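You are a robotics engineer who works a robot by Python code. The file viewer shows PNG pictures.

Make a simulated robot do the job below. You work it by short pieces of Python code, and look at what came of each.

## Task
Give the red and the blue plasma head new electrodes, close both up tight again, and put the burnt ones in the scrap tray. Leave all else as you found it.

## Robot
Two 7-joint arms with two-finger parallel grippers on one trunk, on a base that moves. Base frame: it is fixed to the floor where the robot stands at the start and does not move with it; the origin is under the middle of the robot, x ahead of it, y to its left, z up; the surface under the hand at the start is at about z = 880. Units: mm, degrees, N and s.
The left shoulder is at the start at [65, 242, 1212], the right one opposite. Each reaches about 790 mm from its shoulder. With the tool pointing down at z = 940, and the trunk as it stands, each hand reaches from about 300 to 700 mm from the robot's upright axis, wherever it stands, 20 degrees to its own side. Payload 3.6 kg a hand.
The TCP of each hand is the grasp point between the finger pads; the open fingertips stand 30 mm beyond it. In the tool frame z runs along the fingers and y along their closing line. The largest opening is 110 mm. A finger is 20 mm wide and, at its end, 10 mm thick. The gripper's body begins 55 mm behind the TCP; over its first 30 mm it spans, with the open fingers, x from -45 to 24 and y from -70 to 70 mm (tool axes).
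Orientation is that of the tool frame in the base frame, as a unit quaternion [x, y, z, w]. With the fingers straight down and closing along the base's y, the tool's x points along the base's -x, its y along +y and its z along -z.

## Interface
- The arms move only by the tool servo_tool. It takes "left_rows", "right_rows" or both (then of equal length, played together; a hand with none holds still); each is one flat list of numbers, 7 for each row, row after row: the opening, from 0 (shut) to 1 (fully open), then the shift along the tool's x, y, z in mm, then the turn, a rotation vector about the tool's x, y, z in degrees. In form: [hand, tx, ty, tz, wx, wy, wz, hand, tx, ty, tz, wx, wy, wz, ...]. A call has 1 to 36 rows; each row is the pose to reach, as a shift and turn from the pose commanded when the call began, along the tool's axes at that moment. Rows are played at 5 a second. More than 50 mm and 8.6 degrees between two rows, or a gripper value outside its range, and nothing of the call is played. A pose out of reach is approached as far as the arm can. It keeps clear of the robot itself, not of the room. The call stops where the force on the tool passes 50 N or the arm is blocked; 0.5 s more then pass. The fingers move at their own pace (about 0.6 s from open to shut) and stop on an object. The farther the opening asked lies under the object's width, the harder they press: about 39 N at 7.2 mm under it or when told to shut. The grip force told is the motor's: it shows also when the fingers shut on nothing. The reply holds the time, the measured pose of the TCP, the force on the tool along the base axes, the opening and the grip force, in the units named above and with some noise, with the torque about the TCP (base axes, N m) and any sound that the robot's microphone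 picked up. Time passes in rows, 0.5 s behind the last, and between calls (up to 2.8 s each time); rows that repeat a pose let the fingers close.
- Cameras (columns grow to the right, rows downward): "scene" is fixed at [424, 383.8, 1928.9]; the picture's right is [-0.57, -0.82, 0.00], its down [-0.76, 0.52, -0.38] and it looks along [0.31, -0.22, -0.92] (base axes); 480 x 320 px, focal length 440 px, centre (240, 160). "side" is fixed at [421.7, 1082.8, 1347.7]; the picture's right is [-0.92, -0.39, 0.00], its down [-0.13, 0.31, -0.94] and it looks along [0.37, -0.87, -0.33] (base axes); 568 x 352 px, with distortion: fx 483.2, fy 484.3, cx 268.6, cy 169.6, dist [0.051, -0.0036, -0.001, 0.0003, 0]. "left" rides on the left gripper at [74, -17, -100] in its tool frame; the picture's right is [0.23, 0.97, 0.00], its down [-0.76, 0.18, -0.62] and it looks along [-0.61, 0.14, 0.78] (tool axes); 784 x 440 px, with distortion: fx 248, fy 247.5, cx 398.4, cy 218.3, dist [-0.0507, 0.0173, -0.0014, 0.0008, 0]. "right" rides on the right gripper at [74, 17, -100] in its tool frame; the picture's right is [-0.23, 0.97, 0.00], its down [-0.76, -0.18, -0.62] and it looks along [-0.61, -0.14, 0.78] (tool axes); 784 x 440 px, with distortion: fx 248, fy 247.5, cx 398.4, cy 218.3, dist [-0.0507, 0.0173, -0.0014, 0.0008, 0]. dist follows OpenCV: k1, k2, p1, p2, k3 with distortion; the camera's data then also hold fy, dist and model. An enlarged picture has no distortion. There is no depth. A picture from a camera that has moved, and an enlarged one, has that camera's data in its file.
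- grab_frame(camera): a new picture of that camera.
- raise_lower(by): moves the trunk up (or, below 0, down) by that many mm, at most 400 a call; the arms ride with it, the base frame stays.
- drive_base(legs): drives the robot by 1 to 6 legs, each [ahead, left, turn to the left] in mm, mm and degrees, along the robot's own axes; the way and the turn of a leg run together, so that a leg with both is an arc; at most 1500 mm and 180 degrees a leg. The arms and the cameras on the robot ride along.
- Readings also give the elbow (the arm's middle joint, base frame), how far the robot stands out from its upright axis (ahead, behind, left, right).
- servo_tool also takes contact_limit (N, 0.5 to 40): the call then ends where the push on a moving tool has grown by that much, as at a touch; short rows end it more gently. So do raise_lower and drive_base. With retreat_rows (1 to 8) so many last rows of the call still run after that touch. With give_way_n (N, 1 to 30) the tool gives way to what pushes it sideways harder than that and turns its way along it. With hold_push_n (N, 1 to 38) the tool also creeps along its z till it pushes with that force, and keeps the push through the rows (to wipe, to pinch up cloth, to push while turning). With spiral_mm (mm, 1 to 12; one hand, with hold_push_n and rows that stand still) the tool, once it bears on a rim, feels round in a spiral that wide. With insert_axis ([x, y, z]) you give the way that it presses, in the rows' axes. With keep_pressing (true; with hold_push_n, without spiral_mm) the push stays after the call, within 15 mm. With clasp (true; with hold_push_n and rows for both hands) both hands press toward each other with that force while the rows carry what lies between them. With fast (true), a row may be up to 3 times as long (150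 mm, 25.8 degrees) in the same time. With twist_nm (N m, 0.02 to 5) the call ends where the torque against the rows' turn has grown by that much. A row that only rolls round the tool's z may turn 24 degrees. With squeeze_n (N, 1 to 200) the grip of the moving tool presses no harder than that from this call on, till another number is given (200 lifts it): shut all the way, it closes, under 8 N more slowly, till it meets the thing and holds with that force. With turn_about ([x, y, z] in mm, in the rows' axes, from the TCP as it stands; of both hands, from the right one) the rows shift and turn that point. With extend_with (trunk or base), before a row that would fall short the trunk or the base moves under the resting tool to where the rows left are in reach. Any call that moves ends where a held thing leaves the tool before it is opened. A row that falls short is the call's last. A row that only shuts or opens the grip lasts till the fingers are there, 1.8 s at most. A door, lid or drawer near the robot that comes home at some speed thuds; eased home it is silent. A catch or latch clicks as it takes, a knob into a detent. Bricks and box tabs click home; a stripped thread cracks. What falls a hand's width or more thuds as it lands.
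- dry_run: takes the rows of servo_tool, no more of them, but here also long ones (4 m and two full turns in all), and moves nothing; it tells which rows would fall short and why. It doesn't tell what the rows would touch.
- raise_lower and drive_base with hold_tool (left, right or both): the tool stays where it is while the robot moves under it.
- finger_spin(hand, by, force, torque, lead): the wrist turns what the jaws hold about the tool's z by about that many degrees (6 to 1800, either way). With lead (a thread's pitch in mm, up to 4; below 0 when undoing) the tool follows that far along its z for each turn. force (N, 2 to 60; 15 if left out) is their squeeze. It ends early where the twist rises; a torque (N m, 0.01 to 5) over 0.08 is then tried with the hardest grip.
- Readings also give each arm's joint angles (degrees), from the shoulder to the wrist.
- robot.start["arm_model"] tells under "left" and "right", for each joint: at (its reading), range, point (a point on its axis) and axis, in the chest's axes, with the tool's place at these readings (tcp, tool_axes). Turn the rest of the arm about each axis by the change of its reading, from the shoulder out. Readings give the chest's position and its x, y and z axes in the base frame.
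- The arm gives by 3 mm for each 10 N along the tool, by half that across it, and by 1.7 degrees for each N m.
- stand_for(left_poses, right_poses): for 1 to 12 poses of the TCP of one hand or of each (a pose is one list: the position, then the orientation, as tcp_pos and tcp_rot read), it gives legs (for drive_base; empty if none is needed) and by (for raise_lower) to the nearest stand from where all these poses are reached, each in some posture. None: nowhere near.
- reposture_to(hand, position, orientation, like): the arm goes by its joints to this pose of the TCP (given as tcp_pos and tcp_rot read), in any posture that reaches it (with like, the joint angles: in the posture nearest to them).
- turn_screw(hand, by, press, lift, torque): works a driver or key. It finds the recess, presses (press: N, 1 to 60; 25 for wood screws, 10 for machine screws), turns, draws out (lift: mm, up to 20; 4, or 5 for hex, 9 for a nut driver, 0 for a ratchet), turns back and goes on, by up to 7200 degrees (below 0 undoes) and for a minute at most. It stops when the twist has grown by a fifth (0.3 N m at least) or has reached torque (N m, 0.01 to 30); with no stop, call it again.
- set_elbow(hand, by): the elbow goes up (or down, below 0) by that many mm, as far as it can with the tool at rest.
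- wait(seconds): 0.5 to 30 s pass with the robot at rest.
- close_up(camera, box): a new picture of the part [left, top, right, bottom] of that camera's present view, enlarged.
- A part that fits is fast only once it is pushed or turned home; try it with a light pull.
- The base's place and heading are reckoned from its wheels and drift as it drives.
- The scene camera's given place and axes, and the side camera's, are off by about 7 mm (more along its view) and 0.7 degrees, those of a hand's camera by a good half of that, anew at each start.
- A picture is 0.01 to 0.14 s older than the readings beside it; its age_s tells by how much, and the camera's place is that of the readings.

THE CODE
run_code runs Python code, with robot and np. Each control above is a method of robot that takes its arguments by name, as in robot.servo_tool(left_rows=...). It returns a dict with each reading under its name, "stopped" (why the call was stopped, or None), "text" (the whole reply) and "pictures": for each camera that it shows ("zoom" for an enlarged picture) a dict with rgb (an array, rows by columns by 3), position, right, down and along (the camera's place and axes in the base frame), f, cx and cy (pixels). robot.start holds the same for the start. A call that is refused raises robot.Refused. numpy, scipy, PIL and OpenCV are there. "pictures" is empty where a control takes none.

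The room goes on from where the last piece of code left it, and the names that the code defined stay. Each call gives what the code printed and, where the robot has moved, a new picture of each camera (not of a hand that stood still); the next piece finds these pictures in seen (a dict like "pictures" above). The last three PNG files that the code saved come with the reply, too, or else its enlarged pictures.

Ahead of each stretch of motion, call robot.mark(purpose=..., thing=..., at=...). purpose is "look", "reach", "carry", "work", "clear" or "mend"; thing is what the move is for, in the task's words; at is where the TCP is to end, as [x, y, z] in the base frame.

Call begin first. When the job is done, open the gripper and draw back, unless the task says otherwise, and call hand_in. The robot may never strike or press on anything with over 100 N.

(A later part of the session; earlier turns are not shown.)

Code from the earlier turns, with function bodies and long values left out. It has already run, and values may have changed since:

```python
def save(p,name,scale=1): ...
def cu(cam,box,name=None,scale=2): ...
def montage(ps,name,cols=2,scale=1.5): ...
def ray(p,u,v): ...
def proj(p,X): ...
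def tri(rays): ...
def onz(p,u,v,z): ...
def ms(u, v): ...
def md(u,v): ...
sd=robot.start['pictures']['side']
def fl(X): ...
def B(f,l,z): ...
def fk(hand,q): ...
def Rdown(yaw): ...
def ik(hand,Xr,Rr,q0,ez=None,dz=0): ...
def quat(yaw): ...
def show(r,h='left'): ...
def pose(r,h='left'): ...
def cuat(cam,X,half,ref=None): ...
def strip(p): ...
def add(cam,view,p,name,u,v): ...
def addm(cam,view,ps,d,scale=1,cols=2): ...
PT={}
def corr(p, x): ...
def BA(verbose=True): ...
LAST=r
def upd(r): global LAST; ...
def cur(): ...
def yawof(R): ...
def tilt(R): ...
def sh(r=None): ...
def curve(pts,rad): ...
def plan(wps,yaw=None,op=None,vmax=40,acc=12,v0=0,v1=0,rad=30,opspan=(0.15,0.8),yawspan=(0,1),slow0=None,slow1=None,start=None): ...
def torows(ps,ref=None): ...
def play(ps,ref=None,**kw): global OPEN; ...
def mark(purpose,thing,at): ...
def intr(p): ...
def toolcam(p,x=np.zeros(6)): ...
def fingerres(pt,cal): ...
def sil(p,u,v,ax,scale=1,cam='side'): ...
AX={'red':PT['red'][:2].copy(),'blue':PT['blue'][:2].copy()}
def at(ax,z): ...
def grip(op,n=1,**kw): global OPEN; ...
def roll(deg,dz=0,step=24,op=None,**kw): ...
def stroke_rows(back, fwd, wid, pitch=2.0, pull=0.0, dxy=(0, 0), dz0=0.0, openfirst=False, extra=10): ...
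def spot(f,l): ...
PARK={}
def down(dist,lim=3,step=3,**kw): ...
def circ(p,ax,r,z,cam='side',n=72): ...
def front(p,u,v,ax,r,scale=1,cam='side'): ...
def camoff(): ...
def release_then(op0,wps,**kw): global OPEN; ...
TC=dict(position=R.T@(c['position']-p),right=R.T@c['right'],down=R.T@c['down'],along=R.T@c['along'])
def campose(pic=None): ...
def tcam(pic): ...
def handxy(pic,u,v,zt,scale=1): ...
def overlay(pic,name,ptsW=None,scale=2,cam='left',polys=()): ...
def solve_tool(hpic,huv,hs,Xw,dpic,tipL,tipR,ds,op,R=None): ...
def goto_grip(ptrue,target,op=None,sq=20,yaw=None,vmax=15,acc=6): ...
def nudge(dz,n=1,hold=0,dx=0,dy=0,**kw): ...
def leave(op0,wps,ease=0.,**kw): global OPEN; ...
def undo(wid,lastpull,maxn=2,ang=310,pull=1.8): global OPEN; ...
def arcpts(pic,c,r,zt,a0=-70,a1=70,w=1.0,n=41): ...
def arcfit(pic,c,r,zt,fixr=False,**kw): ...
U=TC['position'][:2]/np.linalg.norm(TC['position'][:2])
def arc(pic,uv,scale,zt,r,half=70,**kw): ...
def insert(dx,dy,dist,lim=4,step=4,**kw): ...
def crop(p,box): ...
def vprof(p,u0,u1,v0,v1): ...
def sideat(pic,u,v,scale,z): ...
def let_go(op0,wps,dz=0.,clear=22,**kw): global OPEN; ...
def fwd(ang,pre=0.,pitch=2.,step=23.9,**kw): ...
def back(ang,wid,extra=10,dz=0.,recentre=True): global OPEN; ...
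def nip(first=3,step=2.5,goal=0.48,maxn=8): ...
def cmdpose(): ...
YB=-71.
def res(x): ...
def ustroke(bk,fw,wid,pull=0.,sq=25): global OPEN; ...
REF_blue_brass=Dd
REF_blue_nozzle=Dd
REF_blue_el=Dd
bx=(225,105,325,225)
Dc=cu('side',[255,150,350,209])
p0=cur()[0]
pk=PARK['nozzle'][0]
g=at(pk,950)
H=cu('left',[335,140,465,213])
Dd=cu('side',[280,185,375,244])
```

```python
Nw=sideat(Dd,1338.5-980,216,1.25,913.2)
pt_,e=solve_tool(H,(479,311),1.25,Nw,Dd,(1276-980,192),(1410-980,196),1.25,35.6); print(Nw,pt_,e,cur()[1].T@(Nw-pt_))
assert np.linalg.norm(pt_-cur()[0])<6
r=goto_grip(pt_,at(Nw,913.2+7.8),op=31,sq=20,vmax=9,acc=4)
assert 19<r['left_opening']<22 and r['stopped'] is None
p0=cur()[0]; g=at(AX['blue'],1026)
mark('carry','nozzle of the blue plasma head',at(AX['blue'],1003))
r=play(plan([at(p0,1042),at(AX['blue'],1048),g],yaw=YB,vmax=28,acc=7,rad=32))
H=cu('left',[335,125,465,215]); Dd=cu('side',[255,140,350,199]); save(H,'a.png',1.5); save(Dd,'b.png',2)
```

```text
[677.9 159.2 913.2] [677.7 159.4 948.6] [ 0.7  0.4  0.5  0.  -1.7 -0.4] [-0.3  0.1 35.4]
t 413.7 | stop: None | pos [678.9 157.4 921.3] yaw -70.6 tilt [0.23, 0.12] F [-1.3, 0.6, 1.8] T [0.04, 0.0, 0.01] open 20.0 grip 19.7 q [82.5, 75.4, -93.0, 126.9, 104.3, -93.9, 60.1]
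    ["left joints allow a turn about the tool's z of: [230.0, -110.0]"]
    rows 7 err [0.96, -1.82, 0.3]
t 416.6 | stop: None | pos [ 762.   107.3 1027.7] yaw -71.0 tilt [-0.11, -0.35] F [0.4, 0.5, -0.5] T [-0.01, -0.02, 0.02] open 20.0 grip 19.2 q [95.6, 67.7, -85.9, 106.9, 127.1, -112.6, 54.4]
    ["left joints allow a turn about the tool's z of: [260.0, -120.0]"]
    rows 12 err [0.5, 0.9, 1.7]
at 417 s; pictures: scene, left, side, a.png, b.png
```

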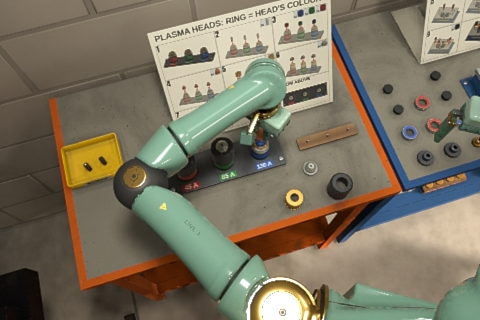

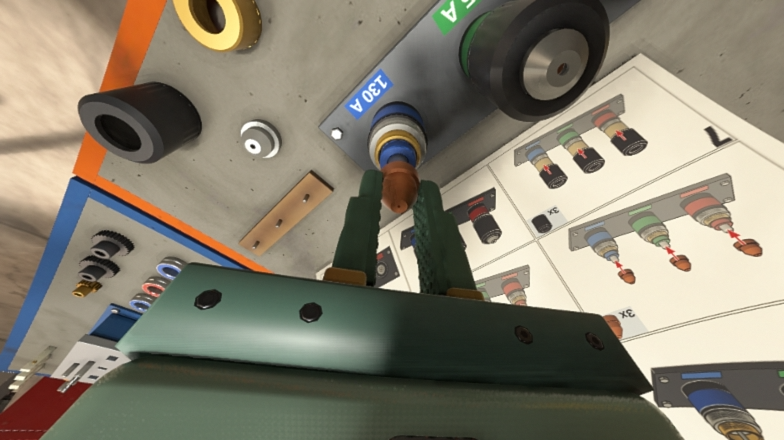

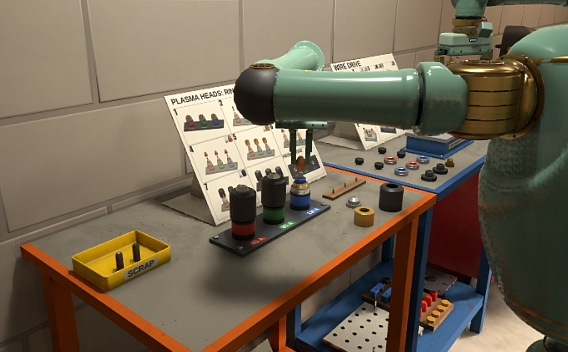

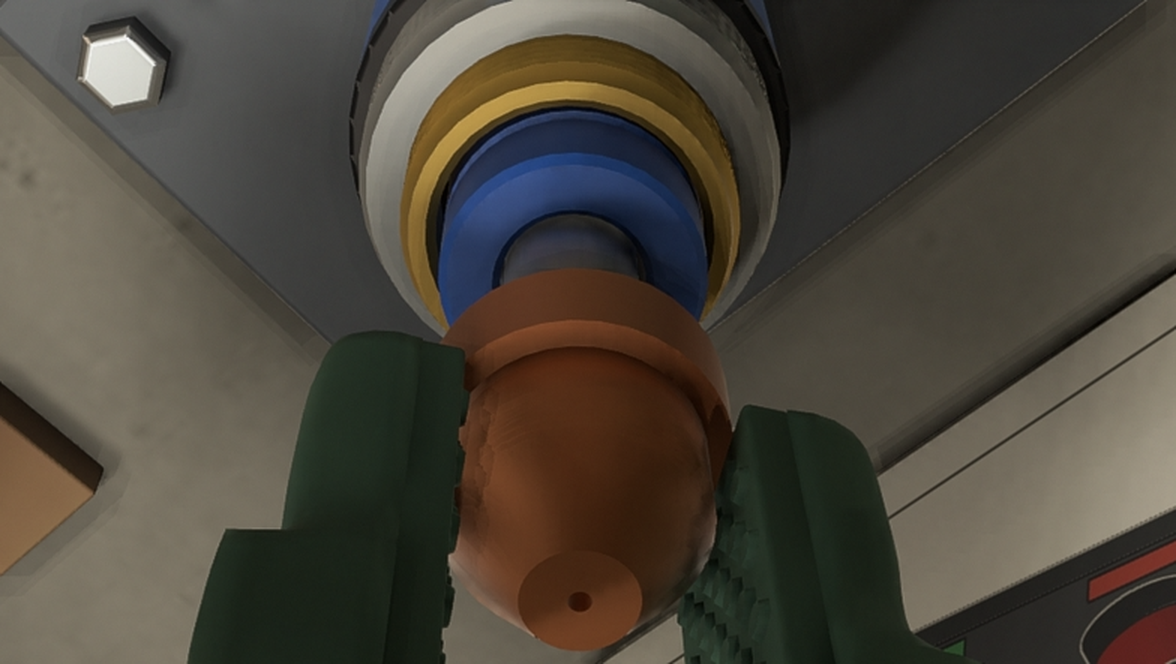

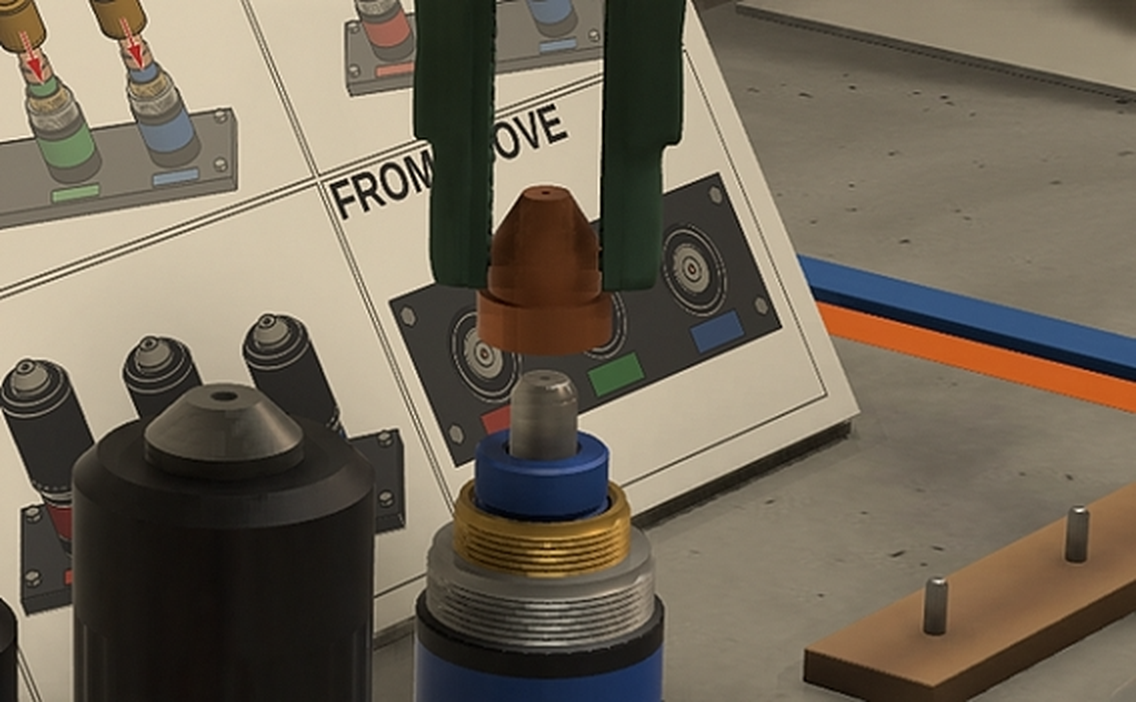

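```python
a=PT['blue'][:2]; zt=front(Dd,545,290,a,9.6,2)+24; ztop=sil(Dd,546,192,a,2); zn=zt-ztop[1]; print(zt,ztop,zn)
c1=arc(H,(579,320),1.5,zn+19.1,12.8,half=50)[1]; c0=arc(H,(579,268),1.5,zn+28.4,12.8,half=50)[1]; print('tip',handxy(H,580,601,zn,1.5),c1,c0)
c2=arc(H,(572,101),1.5,zt-957,14.2)[1]; c3=arc(H,(572,82),1.5,zt-957,16)[1]; print(c2,c3)
dx,dy=(c2[0]+c3[0])/2-(c1[0]+c0[0])/2,(c2[1]+c3[1])/2-(c1[1]+c0[1])/2; print(dx,dy); assert np.hypot(dx,dy)<2.5
mark('work','nozzle onto the blue plasma head',at(AX['blue'],1003))
r=insert(dx,dy,ztop[1]-995.2+5,lim=5)
Dd=cu('side',[255,155,350,214]); bx=(210,45,335,215); montage([crop(x,bx) for x in (REF_blue_nozzle,Dd)],'a.png',cols=2,scale=3.5)
```

```text
1026.0 [  -0.7 1018.3] 7.670749637064887
tip [ 0.3 -0.1  7.7] [0.23, -0.19, 12.58, 0.02] [-0.13, -0.16, 12.78, 0.02]
[-0.21, -0.54, 14.25, 0.02] [-0.17, -0.55, 15.93, 0.02]
-0.24 -0.37000000000000005
t 418.8 | stop: stopped in row 8 (left hand): the force on the tool changed by as much as was asked; the commanded pose now lies on the row's line, as far along as the tool got | pos [ 761.   106.5 1003.7] yaw -71.0 tilt [-0.11, -0.35] F [0.6, -0.6, -0.9] T [0.0, 0.0, 0.01] open 20.0 grip 19.7 q [92.3, 67.6, -86.0, 106.8, 123.1, -108.9, 52.6]
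    ["left joints allow a turn about the tool's z of: [250.0, -120.0]", "stopped in row 8 (left hand): the force on the tool changed by as much as was asked; the commanded pose now lies on the row's line, as far along as the tool got"]
    went 24.0
at 419 s; pictures: scene, left, side, a.png
```

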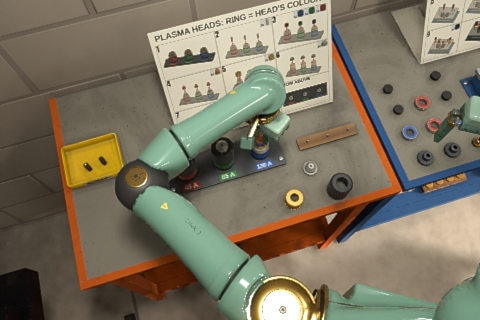

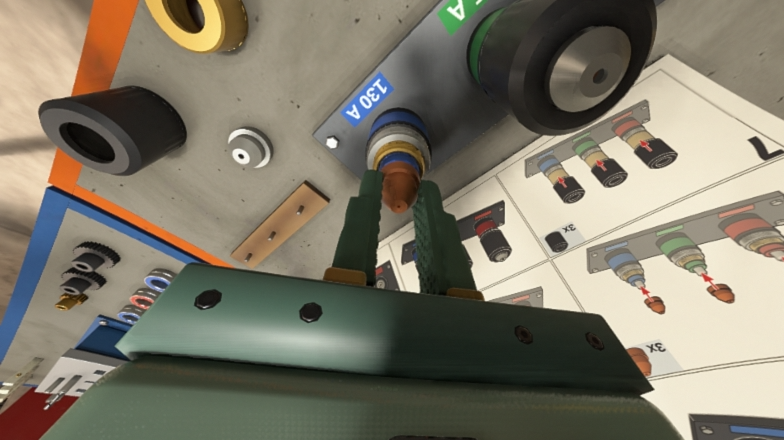

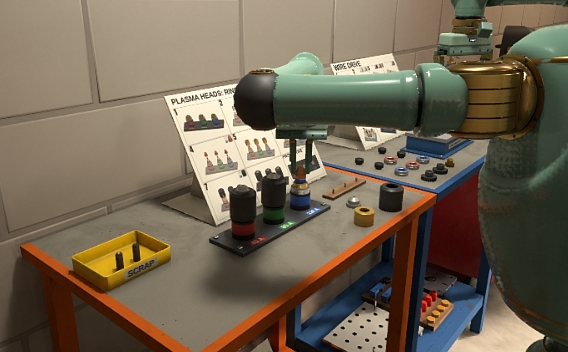

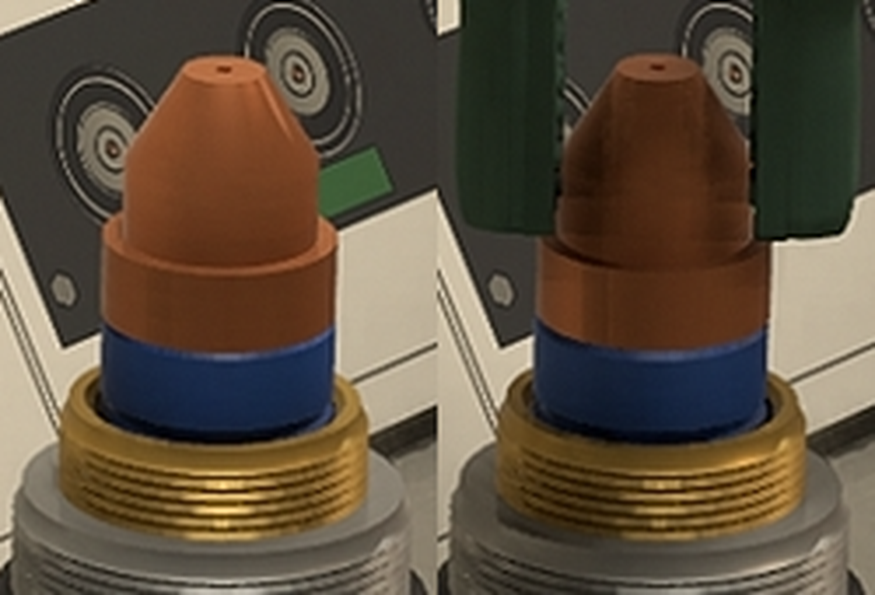

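```python
p0=cur()[0]; pk=PARK['brass'][0]; g=at(pk,951)
mark('reach','brass cap of the blue plasma head',pk)
r=let_go(36,[at(p0,1052),at(pk,1030),g],dz=0.4,yaw=-25,op=58,vmax=30,acc=6,rad=28,yawspan=(0.15,0.85),opspan=(0.2,0.6))
H=cu('left',[335,125,465,215]); Dd=cu('side',[315,175,410,234]); montage([H,Dd],'a.png',scale=1.25)
```

```text
t 422.6 | stop: None | pos [611.4 113.  950.4] yaw -25.1 tilt [-0.11, 0.02] F [-0.1, 0.4, -0.9] T [0.04, -0.04, 0.01] open 58.1 grip 0.0 q [91.5, 63.6, -98.0, 133.3, 109.3, -98.8, 125.4]
    ["left joints allow a turn about the tool's z of: [300.0, -50.0]"]
    rows 17 err [0.9, -0.2, -0.6]
at 423 s; pictures: scene, left, side, a.png
```

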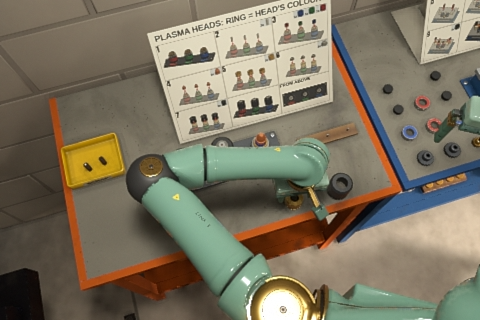

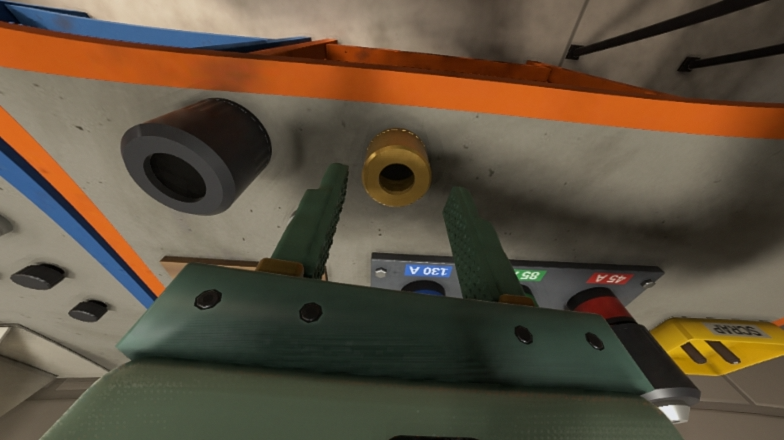

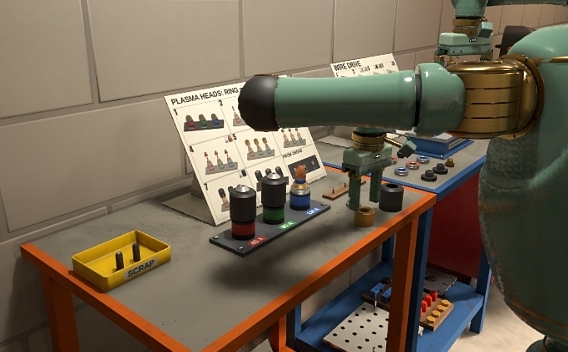

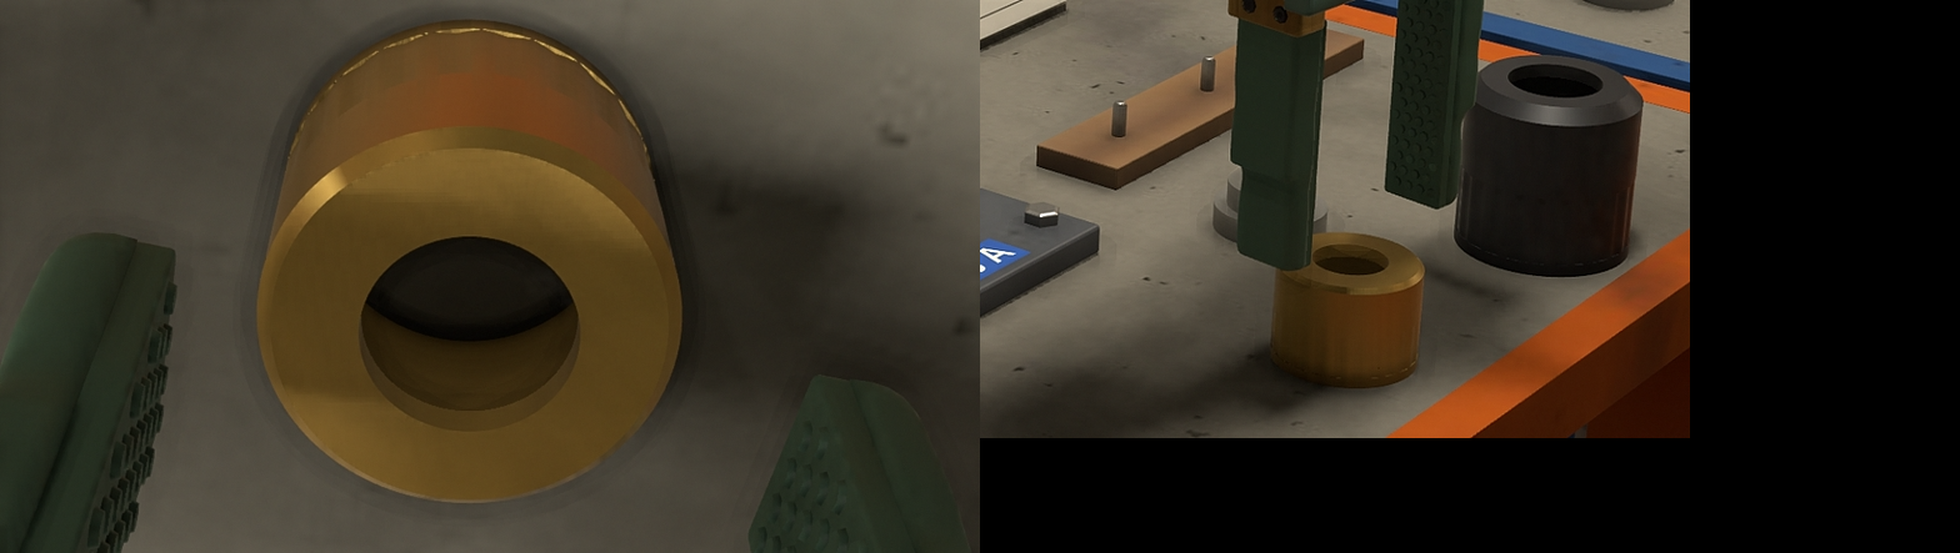

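```python
c2=arc(H,(469,148),1.25,32.7,19.8,half=100)[1]; zc=(32.7-TC['position'][2])*19.78/c2[2]+TC['position'][2]
c2=arc(H,(469,148),1.25,zc,19.8,half=100)[1]; c1=arc(H,(470,236),1.25,zc,11,half=100)[1]; print(zc,c1,c2)
assert np.hypot(*c2[:2])<4 and 30<zc<36
p,R=cur(); g=p+R@np.array([c2[0],c2[1],0])-[0,0,zc+3.0]
r=goto_grip(p,g,op=54,sq=25,vmax=11,acc=4)
assert 41<r['left_opening']<44 and r['stopped'] is None
p0=cur()[0]; g=at(AX['blue'],1032)
mark('carry','brass cap of the blue plasma head',at(AX['blue'],983))
r=play(plan([at(p0,1045),at(AX['blue'],1052),g],yaw=20,vmax=30,acc=7,rad=35,yawspan=(0.3,0.92)))
H=cu('left',[315,105,485,255]); Dd=cu('side',[255,140,350,199]); save(H,'a.png',1.5); save(Dd,'b.png',2)
```

```text
33.905037307889415 [1.1, -1.5, 10.97, 0.03] [1.03, -1.49, 19.78, 0.03]
t 425.0 | stop: None | pos [609.8 112.4 913.7] yaw -25.2 tilt [0.02, 0.11] F [-1.2, 1.0, 1.6] T [-0.01, 0.01, -0.01] open 42.1 grip 23.4 q [85.8, 62.2, -99.3, 131.1, 101.3, -94.6, 123.8]
    ["left joints allow a turn about the tool's z of: [300.0, -50.0]"]
    rows 8 err [-0.04, 0.31, 0.2]
t 428.1 | stop: None | pos [ 760.5  106.4 1032.4] yaw 19.9 tilt [0.09, 0.13] F [-0.8, -0.3, -1.9] T [-0.03, -0.02, 0.03] open 42.1 grip 22.7 q [105.8, 67.3, -97.4, 106.7, 128.0, -108.8, 143.6]
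    ["left joints allow a turn about the tool's z of: [350.0, -30.0]"]
    rows 14 err [-1.0, 0.0, 0.4]
at 428 s; pictures: scene, left, side, a.png, b.png
```

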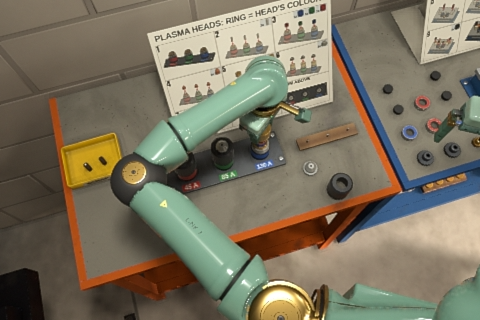

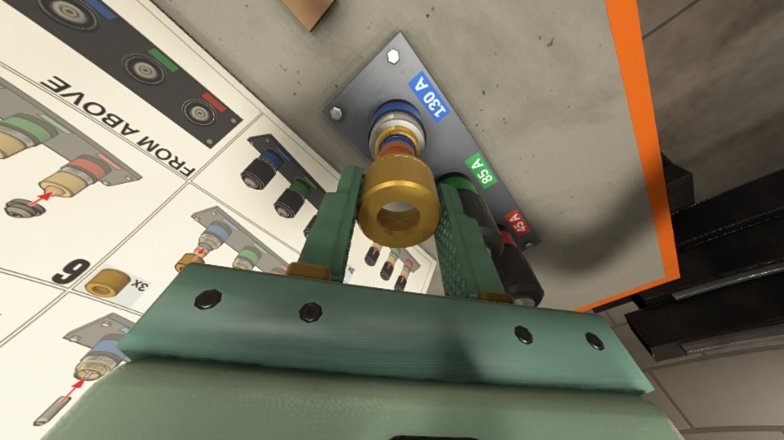

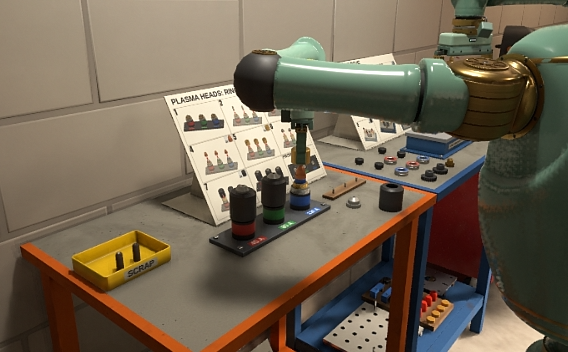

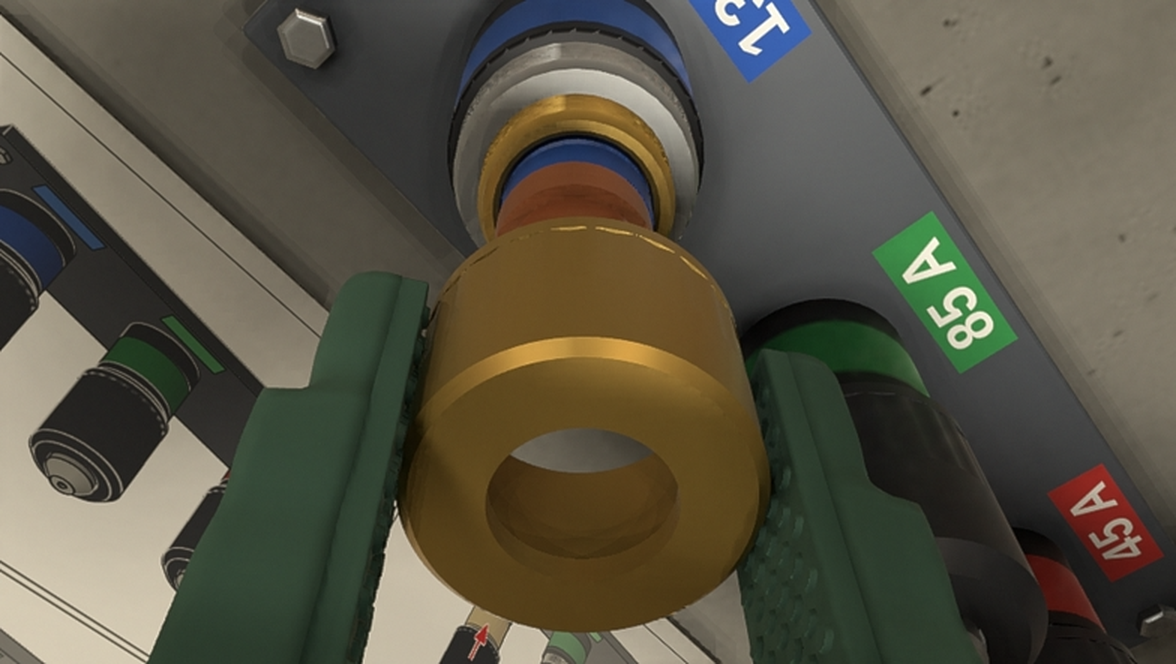

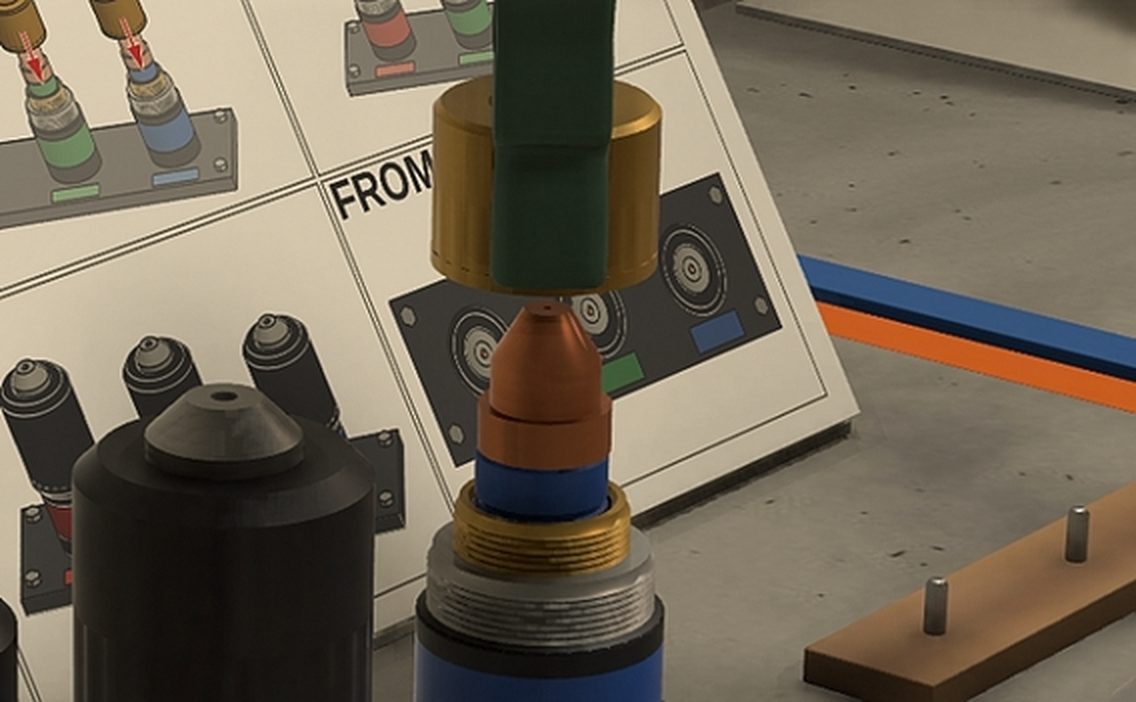

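```python
a=PT['blue'][:2]; zb=front(Dd,545,296,a,21,2)
e1,e2=sil(Dd,431,250,a,2),sil(Dd,657,254,a,2); b1,b2=sil(Dd,453,543,a,2),sil(Dd,630,546,a,2); print(zb,e1,e2,b1,b2)
side_off=(b1[0]+b2[0])/2-(e1[0]+e2[0])/2
n=a-sd['position'][:2]; n/=np.linalg.norm(n); sdir=(cur()[1].T@np.array([n[1],-n[0],0]))[:2]; print(side_off,sdir)
ztp=-3.; zt=zb+33.4+ztp-1.0
ct=arc(H,(583,357),1.5,ztp,19.8,half=80)[1]; cs_=arc(H,(575,131),1.5,zt-957,14.2)[1]; c4=arc(H,(574,68),1.5,zt-946.2,21)[1]; print(zt,ct,cs_,c4)
# the hand camera's bearing is exact across its line of sight; the side camera gives the rest
V=np.array([-U[1],U[0]]); hv=V@(np.array(cs_[:2])-np.array(ct[:2])); d=np.linalg.solve(np.array([V,sdir]),[hv,side_off]); print(d); assert np.linalg.norm(d)<3
mark('work','brass cap onto the blue plasma head',at(AX['blue'],983))
r=insert(d[0],d[1],zb-953.3+6,lim=5,step=5)
Dd=cu('side',[255,155,350,214]); save(Dd,'a.png',1.5)
```

```text
1004.7 [ -22.2 1006.3] [  20.5 1006.4] [-17.1 946.8] [ 16.9 947.1]
0.7293320788582687 [1. 0.]
1034.1000000000001 [-0.31, -0.25, 19.84, 0.03] [-0.07, -0.7, 14.32, 0.03] [-0.29, -0.63, 21.1, 0.03]
[ 0.7 -0.6]
t 431.1 | stop: stopped in row 12 (left hand): the force on the tool changed by as much as was asked; the commanded pose now lies on the row's line, as far along as the tool got | pos [761.3 105.5 982.7] yaw 19.9 tilt [0.11, 0.02] F [0.5, 0.2, -1.0] T [-0.05, 0.0, 0.02] open 42.1 grip 23.5 q [98.8, 67.1, -97.9, 106.7, 119.6, -100.6, 140.1]
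    ["left joints allow a turn about the tool's z of: [320.0, -30.0]", "stopped in row 12 (left hand): the force on the tool changed by as much as was asked; the commanded pose now lies on the row's line, as far along as the tool got"]
    went 49.7
at 431 s; pictures: scene, left, side, a.png
```

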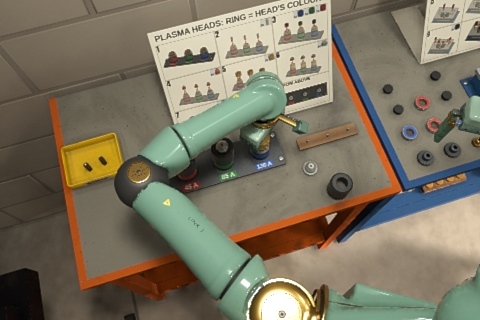

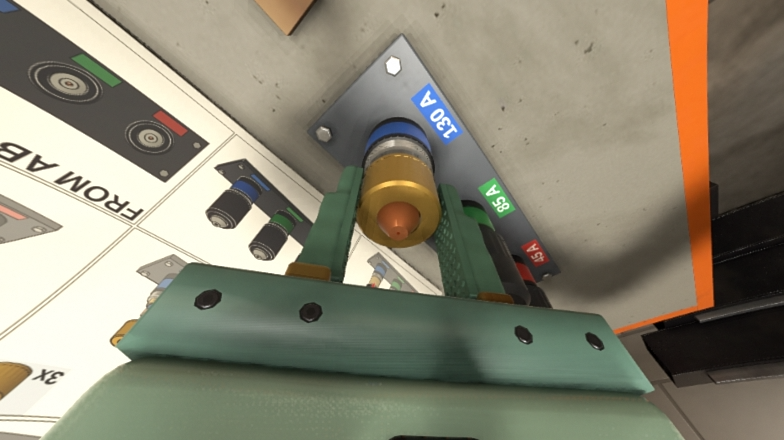

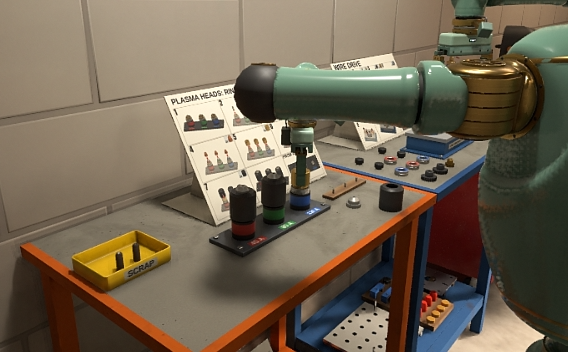

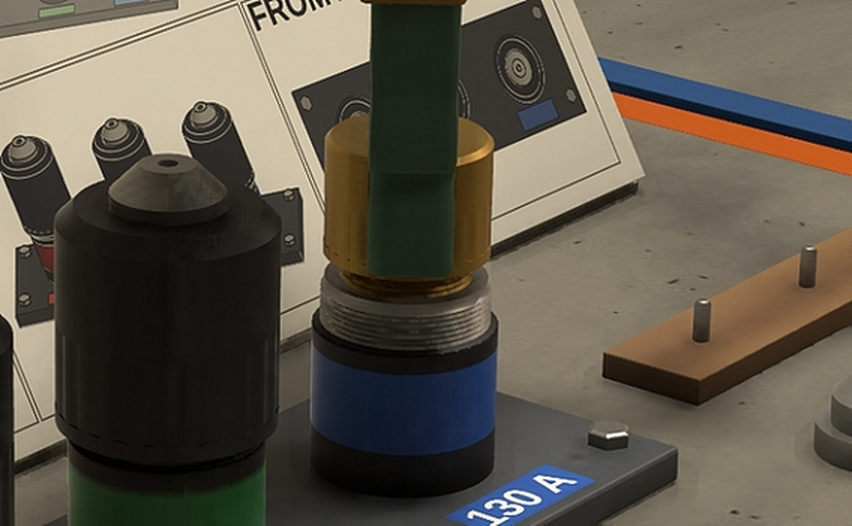

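```python
def screw3(wid,pre,ang=285):
    r=fwd(ang,pre=pre,twist_nm=0.12)
    for k in range(2):
        if r['stopped']: return False
        back(-ang,wid,dz=-0.8 if k==0 else 0); r=fwd(ang,twist_nm=0.1)
    print('elbow',r['left_elbow']); return r['stopped'] is None
print(screw3(42.5,2))
Dd=cu('side',[255,155,350,214]); bx=(200,45,345,235); montage([crop(x,bx) for x in (REF_blue_brass,Dd)],'a.png',cols=2,scale=3.5)
```

```text
t 434.1 | stop: None | pos [761.7 105.8 980.6] yaw 94.9 tilt [0.08, -0.08] F [0.5, -1.1, 3.6] T [0.05, 0.02, 0.0] open 42.1 grip 23.1 q [73.9, 65.6, -67.1, 106.3, 119.5, -115.2, -138.7]
    ["left joints allow a turn about the tool's z of: [60.0, -320.0]"]
    sank 2.1 turned 278.8
t 438.4 | stop: None | pos [762.2 106.6 980.1] yaw 20.0 tilt [0.07, 0.25] F [1.6, -1.9, 0.2] T [-0.07, 0.02, 0.02] open 42.4 grip 23.5 q [96.5, 67.0, -95.5, 106.4, 119.3, -101.5, 140.5]
    ["left joints allow a turn about the tool's z of: [320.0, -30.0]"]
t 441.2 | stop: None | pos [761.8 106.1 977.8] yaw 95.3 tilt [-0.24, -0.09] F [-0.1, 2.0, 1.6] T [-0.01, -0.02, 0.03] open 42.4 grip 23.3 q [72.8, 65.6, -66.1, 106.3, 119.2, -115.2, -138.8]
    ["left joints allow a turn about the tool's z of: [60.0, -320.0]"]
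    sank 2.3 turned 279.3
t 445.2 | stop: None | pos [761.7 105.7 978.1] yaw 20.4 tilt [-0.04, 0.23] F [0.8, -1.0, 2.5] T [-0.01, 0.0, -0.02] open 42.0 grip 22.1 q [96.1, 67.0, -95.9, 106.2, 118.6, -100.4, 140.4]
    ["left joints allow a turn about the tool's z of: [320.0, -30.0]"]
t 448.1 | stop: None | pos [760.8 105.8 977.4] yaw 95.1 tilt [0.0, -0.0] F [1.8, -0.1, 1.9] T [-0.02, 0.01, 0.05] open 42.0 grip 22.0 q [74.3, 65.8, -67.9, 106.5, 119.0, -114.3, -139.0]
    ["left joints allow a turn about the tool's z of: [60.0, -320.0]"]
    sank 0.7 turned 279.4
elbow [723.0, 393.6, 1157.7]
True
at 448 s; pictures: scene, left, side, a.png
```

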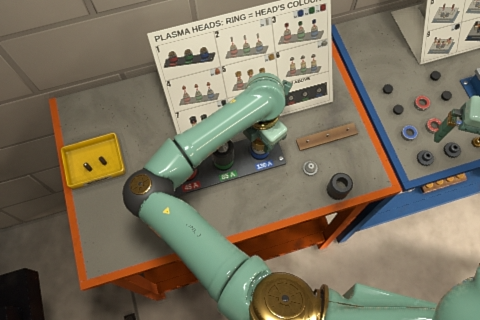

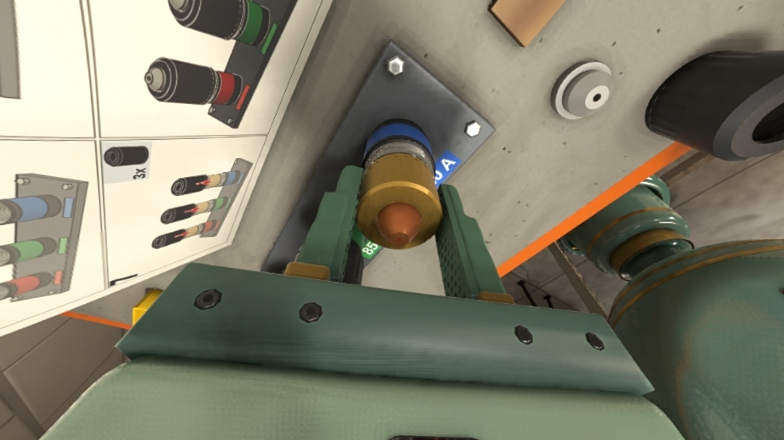

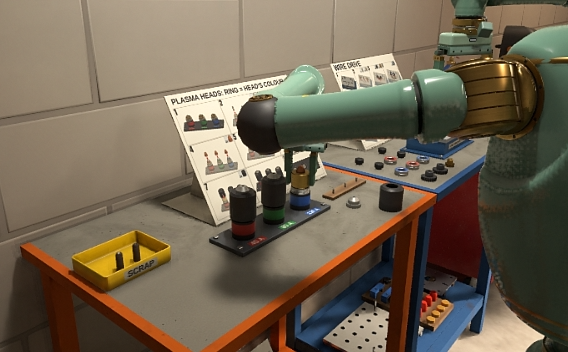

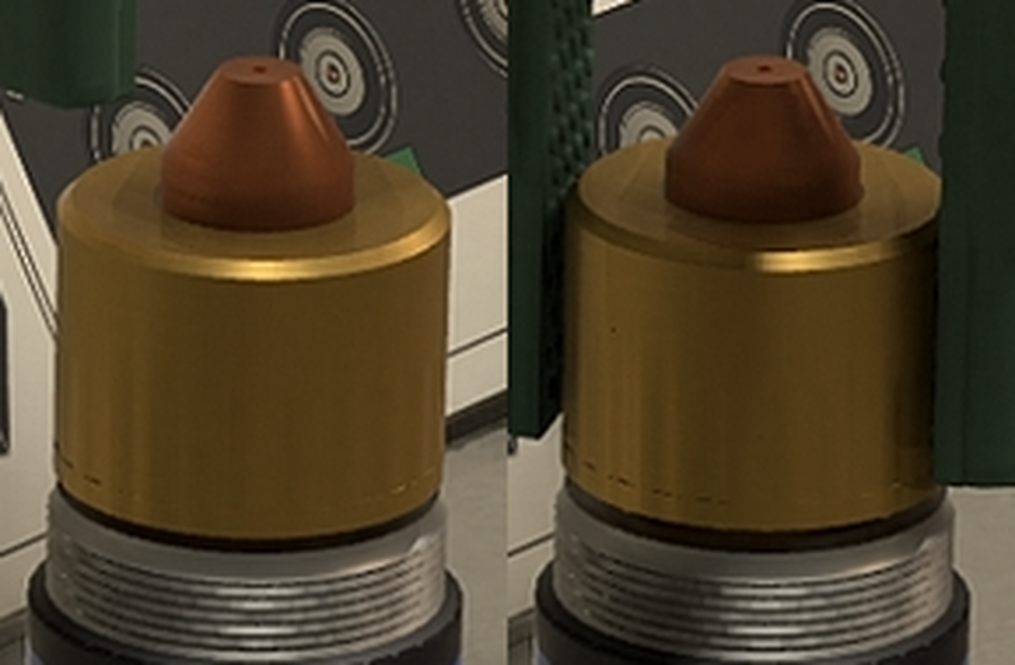

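```python
def last_stroke(fast,total=275):
    n=int(np.ceil(fast/23.9)); ang=list(np.linspace(0,fast,n+1)[1:])+[fast+14,fast+23]; 
    while ang[-1]<total and len(ang)<36: ang.append(ang[-1]+5)
    rows=[]
    for x in ang: rows+=[0,0,0,2*x/360,0,0,x]
    y0=yawof(cur()[1]); r=upd(robot.servo_tool(left_rows=[float(x) for x in rows],twist_nm=0.22,squeeze_n=200)); sh(); print('    turned',round((y0-yawof(cur()[1]))%360,1)); return r
back(-285,42.5)
r=last_stroke(178)
```

```text
t 452.0 | stop: None | pos [760.8 106.  976.9] yaw 20.1 tilt [0.11, 0.02] F [0.8, -1.1, 1.1] T [-0.02, 0.0, -0.04] open 42.0 grip 22.7 q [96.7, 67.2, -96.0, 106.5, 118.9, -100.8, 140.4]
    ["left joints allow a turn about the tool's z of: [320.0, -30.0]"]
t 455.2 | stop: stopped in row 14 (left hand): the torque grew by the amount asked; the commanded pose is now the measured one | pos [761.  106.3 976.9] yaw 166.9 tilt [0.0, -0.0] F [2.1, -1.2, 0.0] T [-0.02, -0.04, -0.27] open 42.2 grip 38.5 q [78.3, 66.3, -74.1, 106.2, 118.1, -110.3, -69.2]
    ["left joints allow a turn about the tool's z of: [110.0, -250.0]", 'stopped in row 14 (left hand): the torque grew by the amount asked; the commanded pose is now the measured one']
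    turned 213.2
at 455 s; pictures: scene, left, side
```

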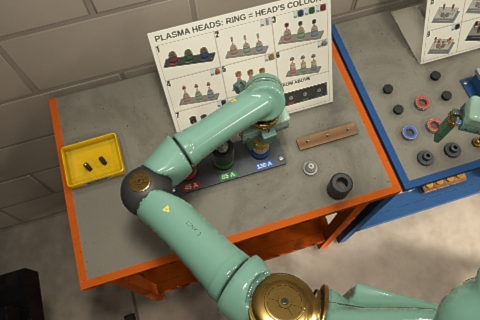

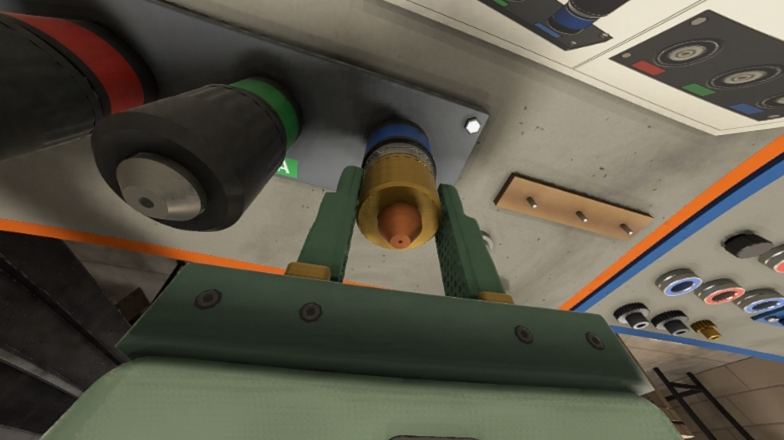

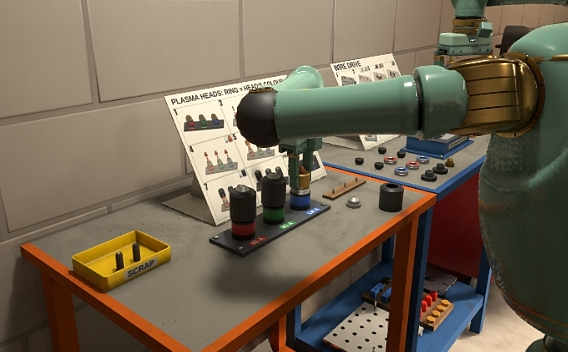

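```python
r=nip(first=12,step=2,goal=0.47)
```

```text
t 456.5 | stop: None | pos [761.1 106.3 976.8] yaw 155.9 tilt [0.0, -0.0] F [1.2, -0.2, 1.6] T [0.0, -0.06, 0.35] open 42.2 grip 38.3 q [77.2, 66.2, -72.8, 106.1, 118.1, -111.0, -79.9]
    ["left joints allow a turn about the tool's z of: [120.0, -260.0]"]
    sank 0.1 turned 10.7
t 457.0 | stop: None | pos [761.1 106.3 976.8] yaw 153.5 tilt [-0.11, 0.03] F [2.1, -0.6, 1.7] T [-0.02, 0.2, 0.02] open 42.2 grip 38.2 q [77.0, 66.2, -72.5, 106.1, 118.1, -111.2, -82.2]
    ["left joints allow a turn about the tool's z of: [90.0, -260.0]"]
    sank 0.0 turned 2.3
t 457.4 | stop: None | pos [761.1 106.3 976.8] yaw 151.3 tilt [0.11, -0.03] F [1.8, -2.4, 2.0] T [0.24, 0.02, -0.02] open 42.2 grip 38.1 q [76.8, 66.1, -72.2, 106.1, 118.1, -111.3, -84.3]
    ["left joints allow a turn about the tool's z of: [90.0, -260.0]"]
    sank 0.0 turned 2.1
t 457.8 | stop: None | pos [761.1 106.3 976.8] yaw 149.3 tilt [0.0, -0.0] F [1.7, -1.3, 2.1] T [0.4, -0.07, 0.04] open 42.2 grip 38.1 q [76.6, 66.1, -71.9, 106.2, 118.0, -111.4, -86.3]
    ["left joints allow a turn about the tool's z of: [90.0, -260.0]"]
    sank 0.0 turned 2.0
t 458.2 | stop: None | pos [761.  106.3 976.8] yaw 147.2 tilt [-0.03, -0.11] F [2.3, -2.0, 0.9] T [-0.29, 0.04, 0.01] open 42.2 grip 38.1 q [76.4, 66.1, -71.7, 106.2, 118.0, -111.5, -88.4]
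    ["left joints allow a turn about the tool's z of: [90.0, -270.0]"]
    sank 0.0 turned 2.1
t 458.7 | stop: None | pos [761.  106.3 976.8] yaw 145.9 tilt [0.0, -0.0] F [1.7, -0.6, 2.4] T [0.0, -0.02, 0.49] open 42.2 grip 38.3 q [76.2, 66.1, -71.5, 106.2, 118.0, -111.5, -89.6]
    ["left joints allow a turn about the tool's z of: [110.0, -270.0]"]
    sank 0.0 turned 1.2
at 459 s; pictures: scene, left, side
```

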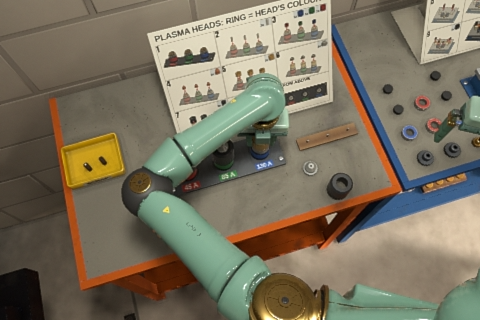

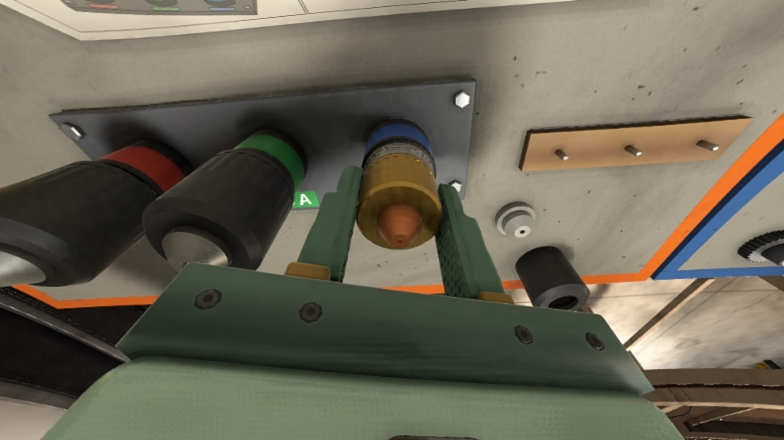

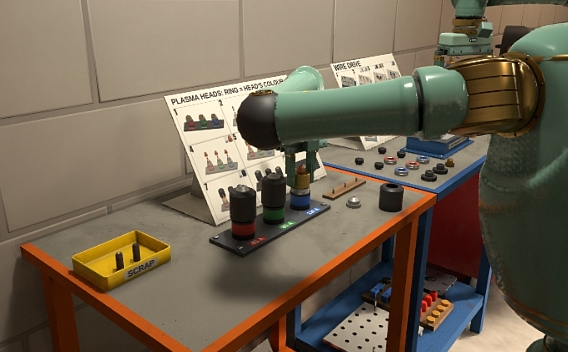

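```python
Hk0=cu('left',[350,135,450,191])
r=upd(robot.servo_tool(left_rows=[0,0,0,0,0,0,0.8]*3)); sh()
Hk1=cu('left',[350,135,450,191]); montage([Hk0,Hk1],'a.png',scale=1)
```

```text
t 459.3 | stop: None | pos [760.8 106.4 976.8] yaw 145.2 tilt [0.08, -0.14] F [0.8, -1.1, 2.2] T [-0.01, -0.01, 0.51] open 42.2 grip 38.3 q [76.2, 66.1, -71.4, 106.2, 117.9, -111.6, -90.2]
    ["left joints allow a turn about the tool's z of: [80.0, -270.0]"]
at 459 s; pictures: scene, side, a.png
```

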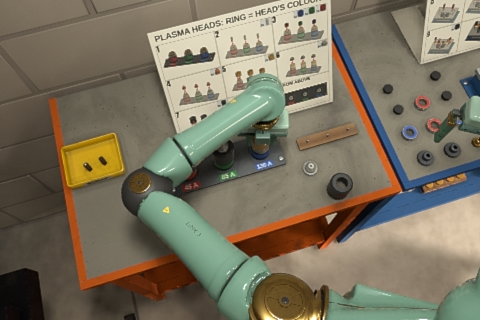

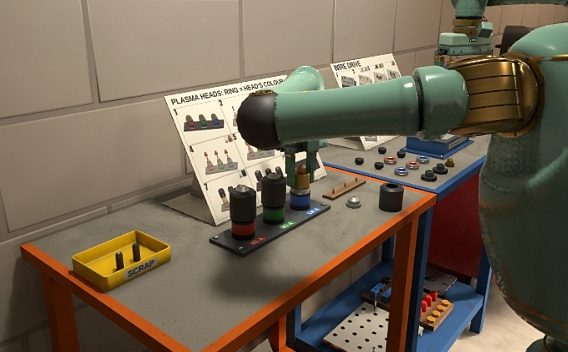

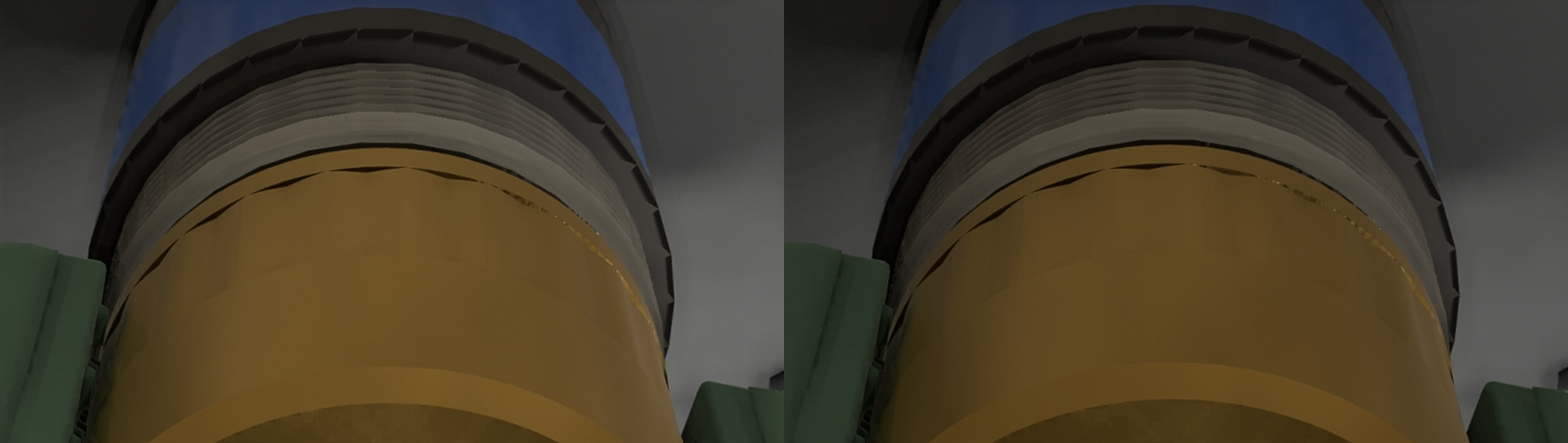

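```python
print(cur(), PARK, AX)
print({k:v for k,v in LAST.items() if k not in('pictures','text')})
```

```text
(array([760.8, 106.4, 976.8]), array([[ 0.8, -0.6,  0. ],
       [-0.6, -0.8, -0. ],
       [ 0. ,  0. , -1. ]])) {'cap': (array([570.3,   5.8, 923.8]), array([[-0.9,  0.4, -0. ],
       [ 0.4,  0.9,  0. ],
       [ 0. ,  0. , -1. ]])), 'shield': (array([652.9,  28.5, 917.7]), array([[ 0.3,  1. , -0. ],
       [ 1. , -0.3,  0. ],
       [-0. , -0. , -1. ]])), 'brass': (array([610.5, 113.2, 914.8]), array([[-0.9,  0.4,  0. ],
       [ 0.4,  0.9, -0. ],
       [-0. ,  0. , -1. ]])), 'nozzle': (array([678.7, 158.8, 921.1]), array([[-0.3,  0.9, -0. ],
       [ 0.9,  0.3, -0. ],
       [-0. , -0. , -1. ]]))} {'red': array([818.6, 287.7]), 'blue': array([761.5, 106.4])}
{'stopped': None, 't': 459.3, 'left_tcp_pos': [760.8, 106.4, 976.8], 'left_tcp_rot': [0.954, -0.299, 0.001, 0.001], 'left_contact_force': [0.8, -1.1, 2.2], 'left_mean force': [0.85, -0.64, 1.9], 'left_torque': [-0.01, -0.01, 0.51], 'left_opening': 42.2, 'left_grasp_force': 38.3, 'left_joint angles': [76.2, 66.1, -71.4, 106.2, 117.9, -111.6, -90.2], 'left_elbow': [722.3, 392.2, 1165.0], 'right_tcp_pos': [462.7, -167.2, 1164.4], 'right_tcp_rot': [0.42, 0.908, 0.001, -0.001], 'right_contact_force': [-0.1, 0.0, -0.4], 'right_mean force': [-0.34, 0.11, 0.09], 'right_torque': [0.02, -0.02, -0.04], 'right_opening': 109.7, 'right_grasp_force': 0.1, 'right_joint angles': [125.5, 16.9, -101.4, 88.5, -97.2, 107.3, -145.7], 'right_elbow': [179.3, -235.5, 1349.5], "left joints allow a turn about the tool's z of": [80.0, -270.0], 'trunk travel left (down, up)': [-325.0, 438.0], 'robot x, y, heading': [191.9, 218.0, -49.4], 'stands out': [547.0, 282.0, 587.0, 371.0], 'chest position': [224.8, 183.9, 1211.0], 'chest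 axes': [[0.6439, -0.7546, -0.1266], [0.7607, 0.6491, -0.0001], [0.0822, -0.0962, 0.992]]}
at 459 s; pictures: none, as the robot has not moved
```

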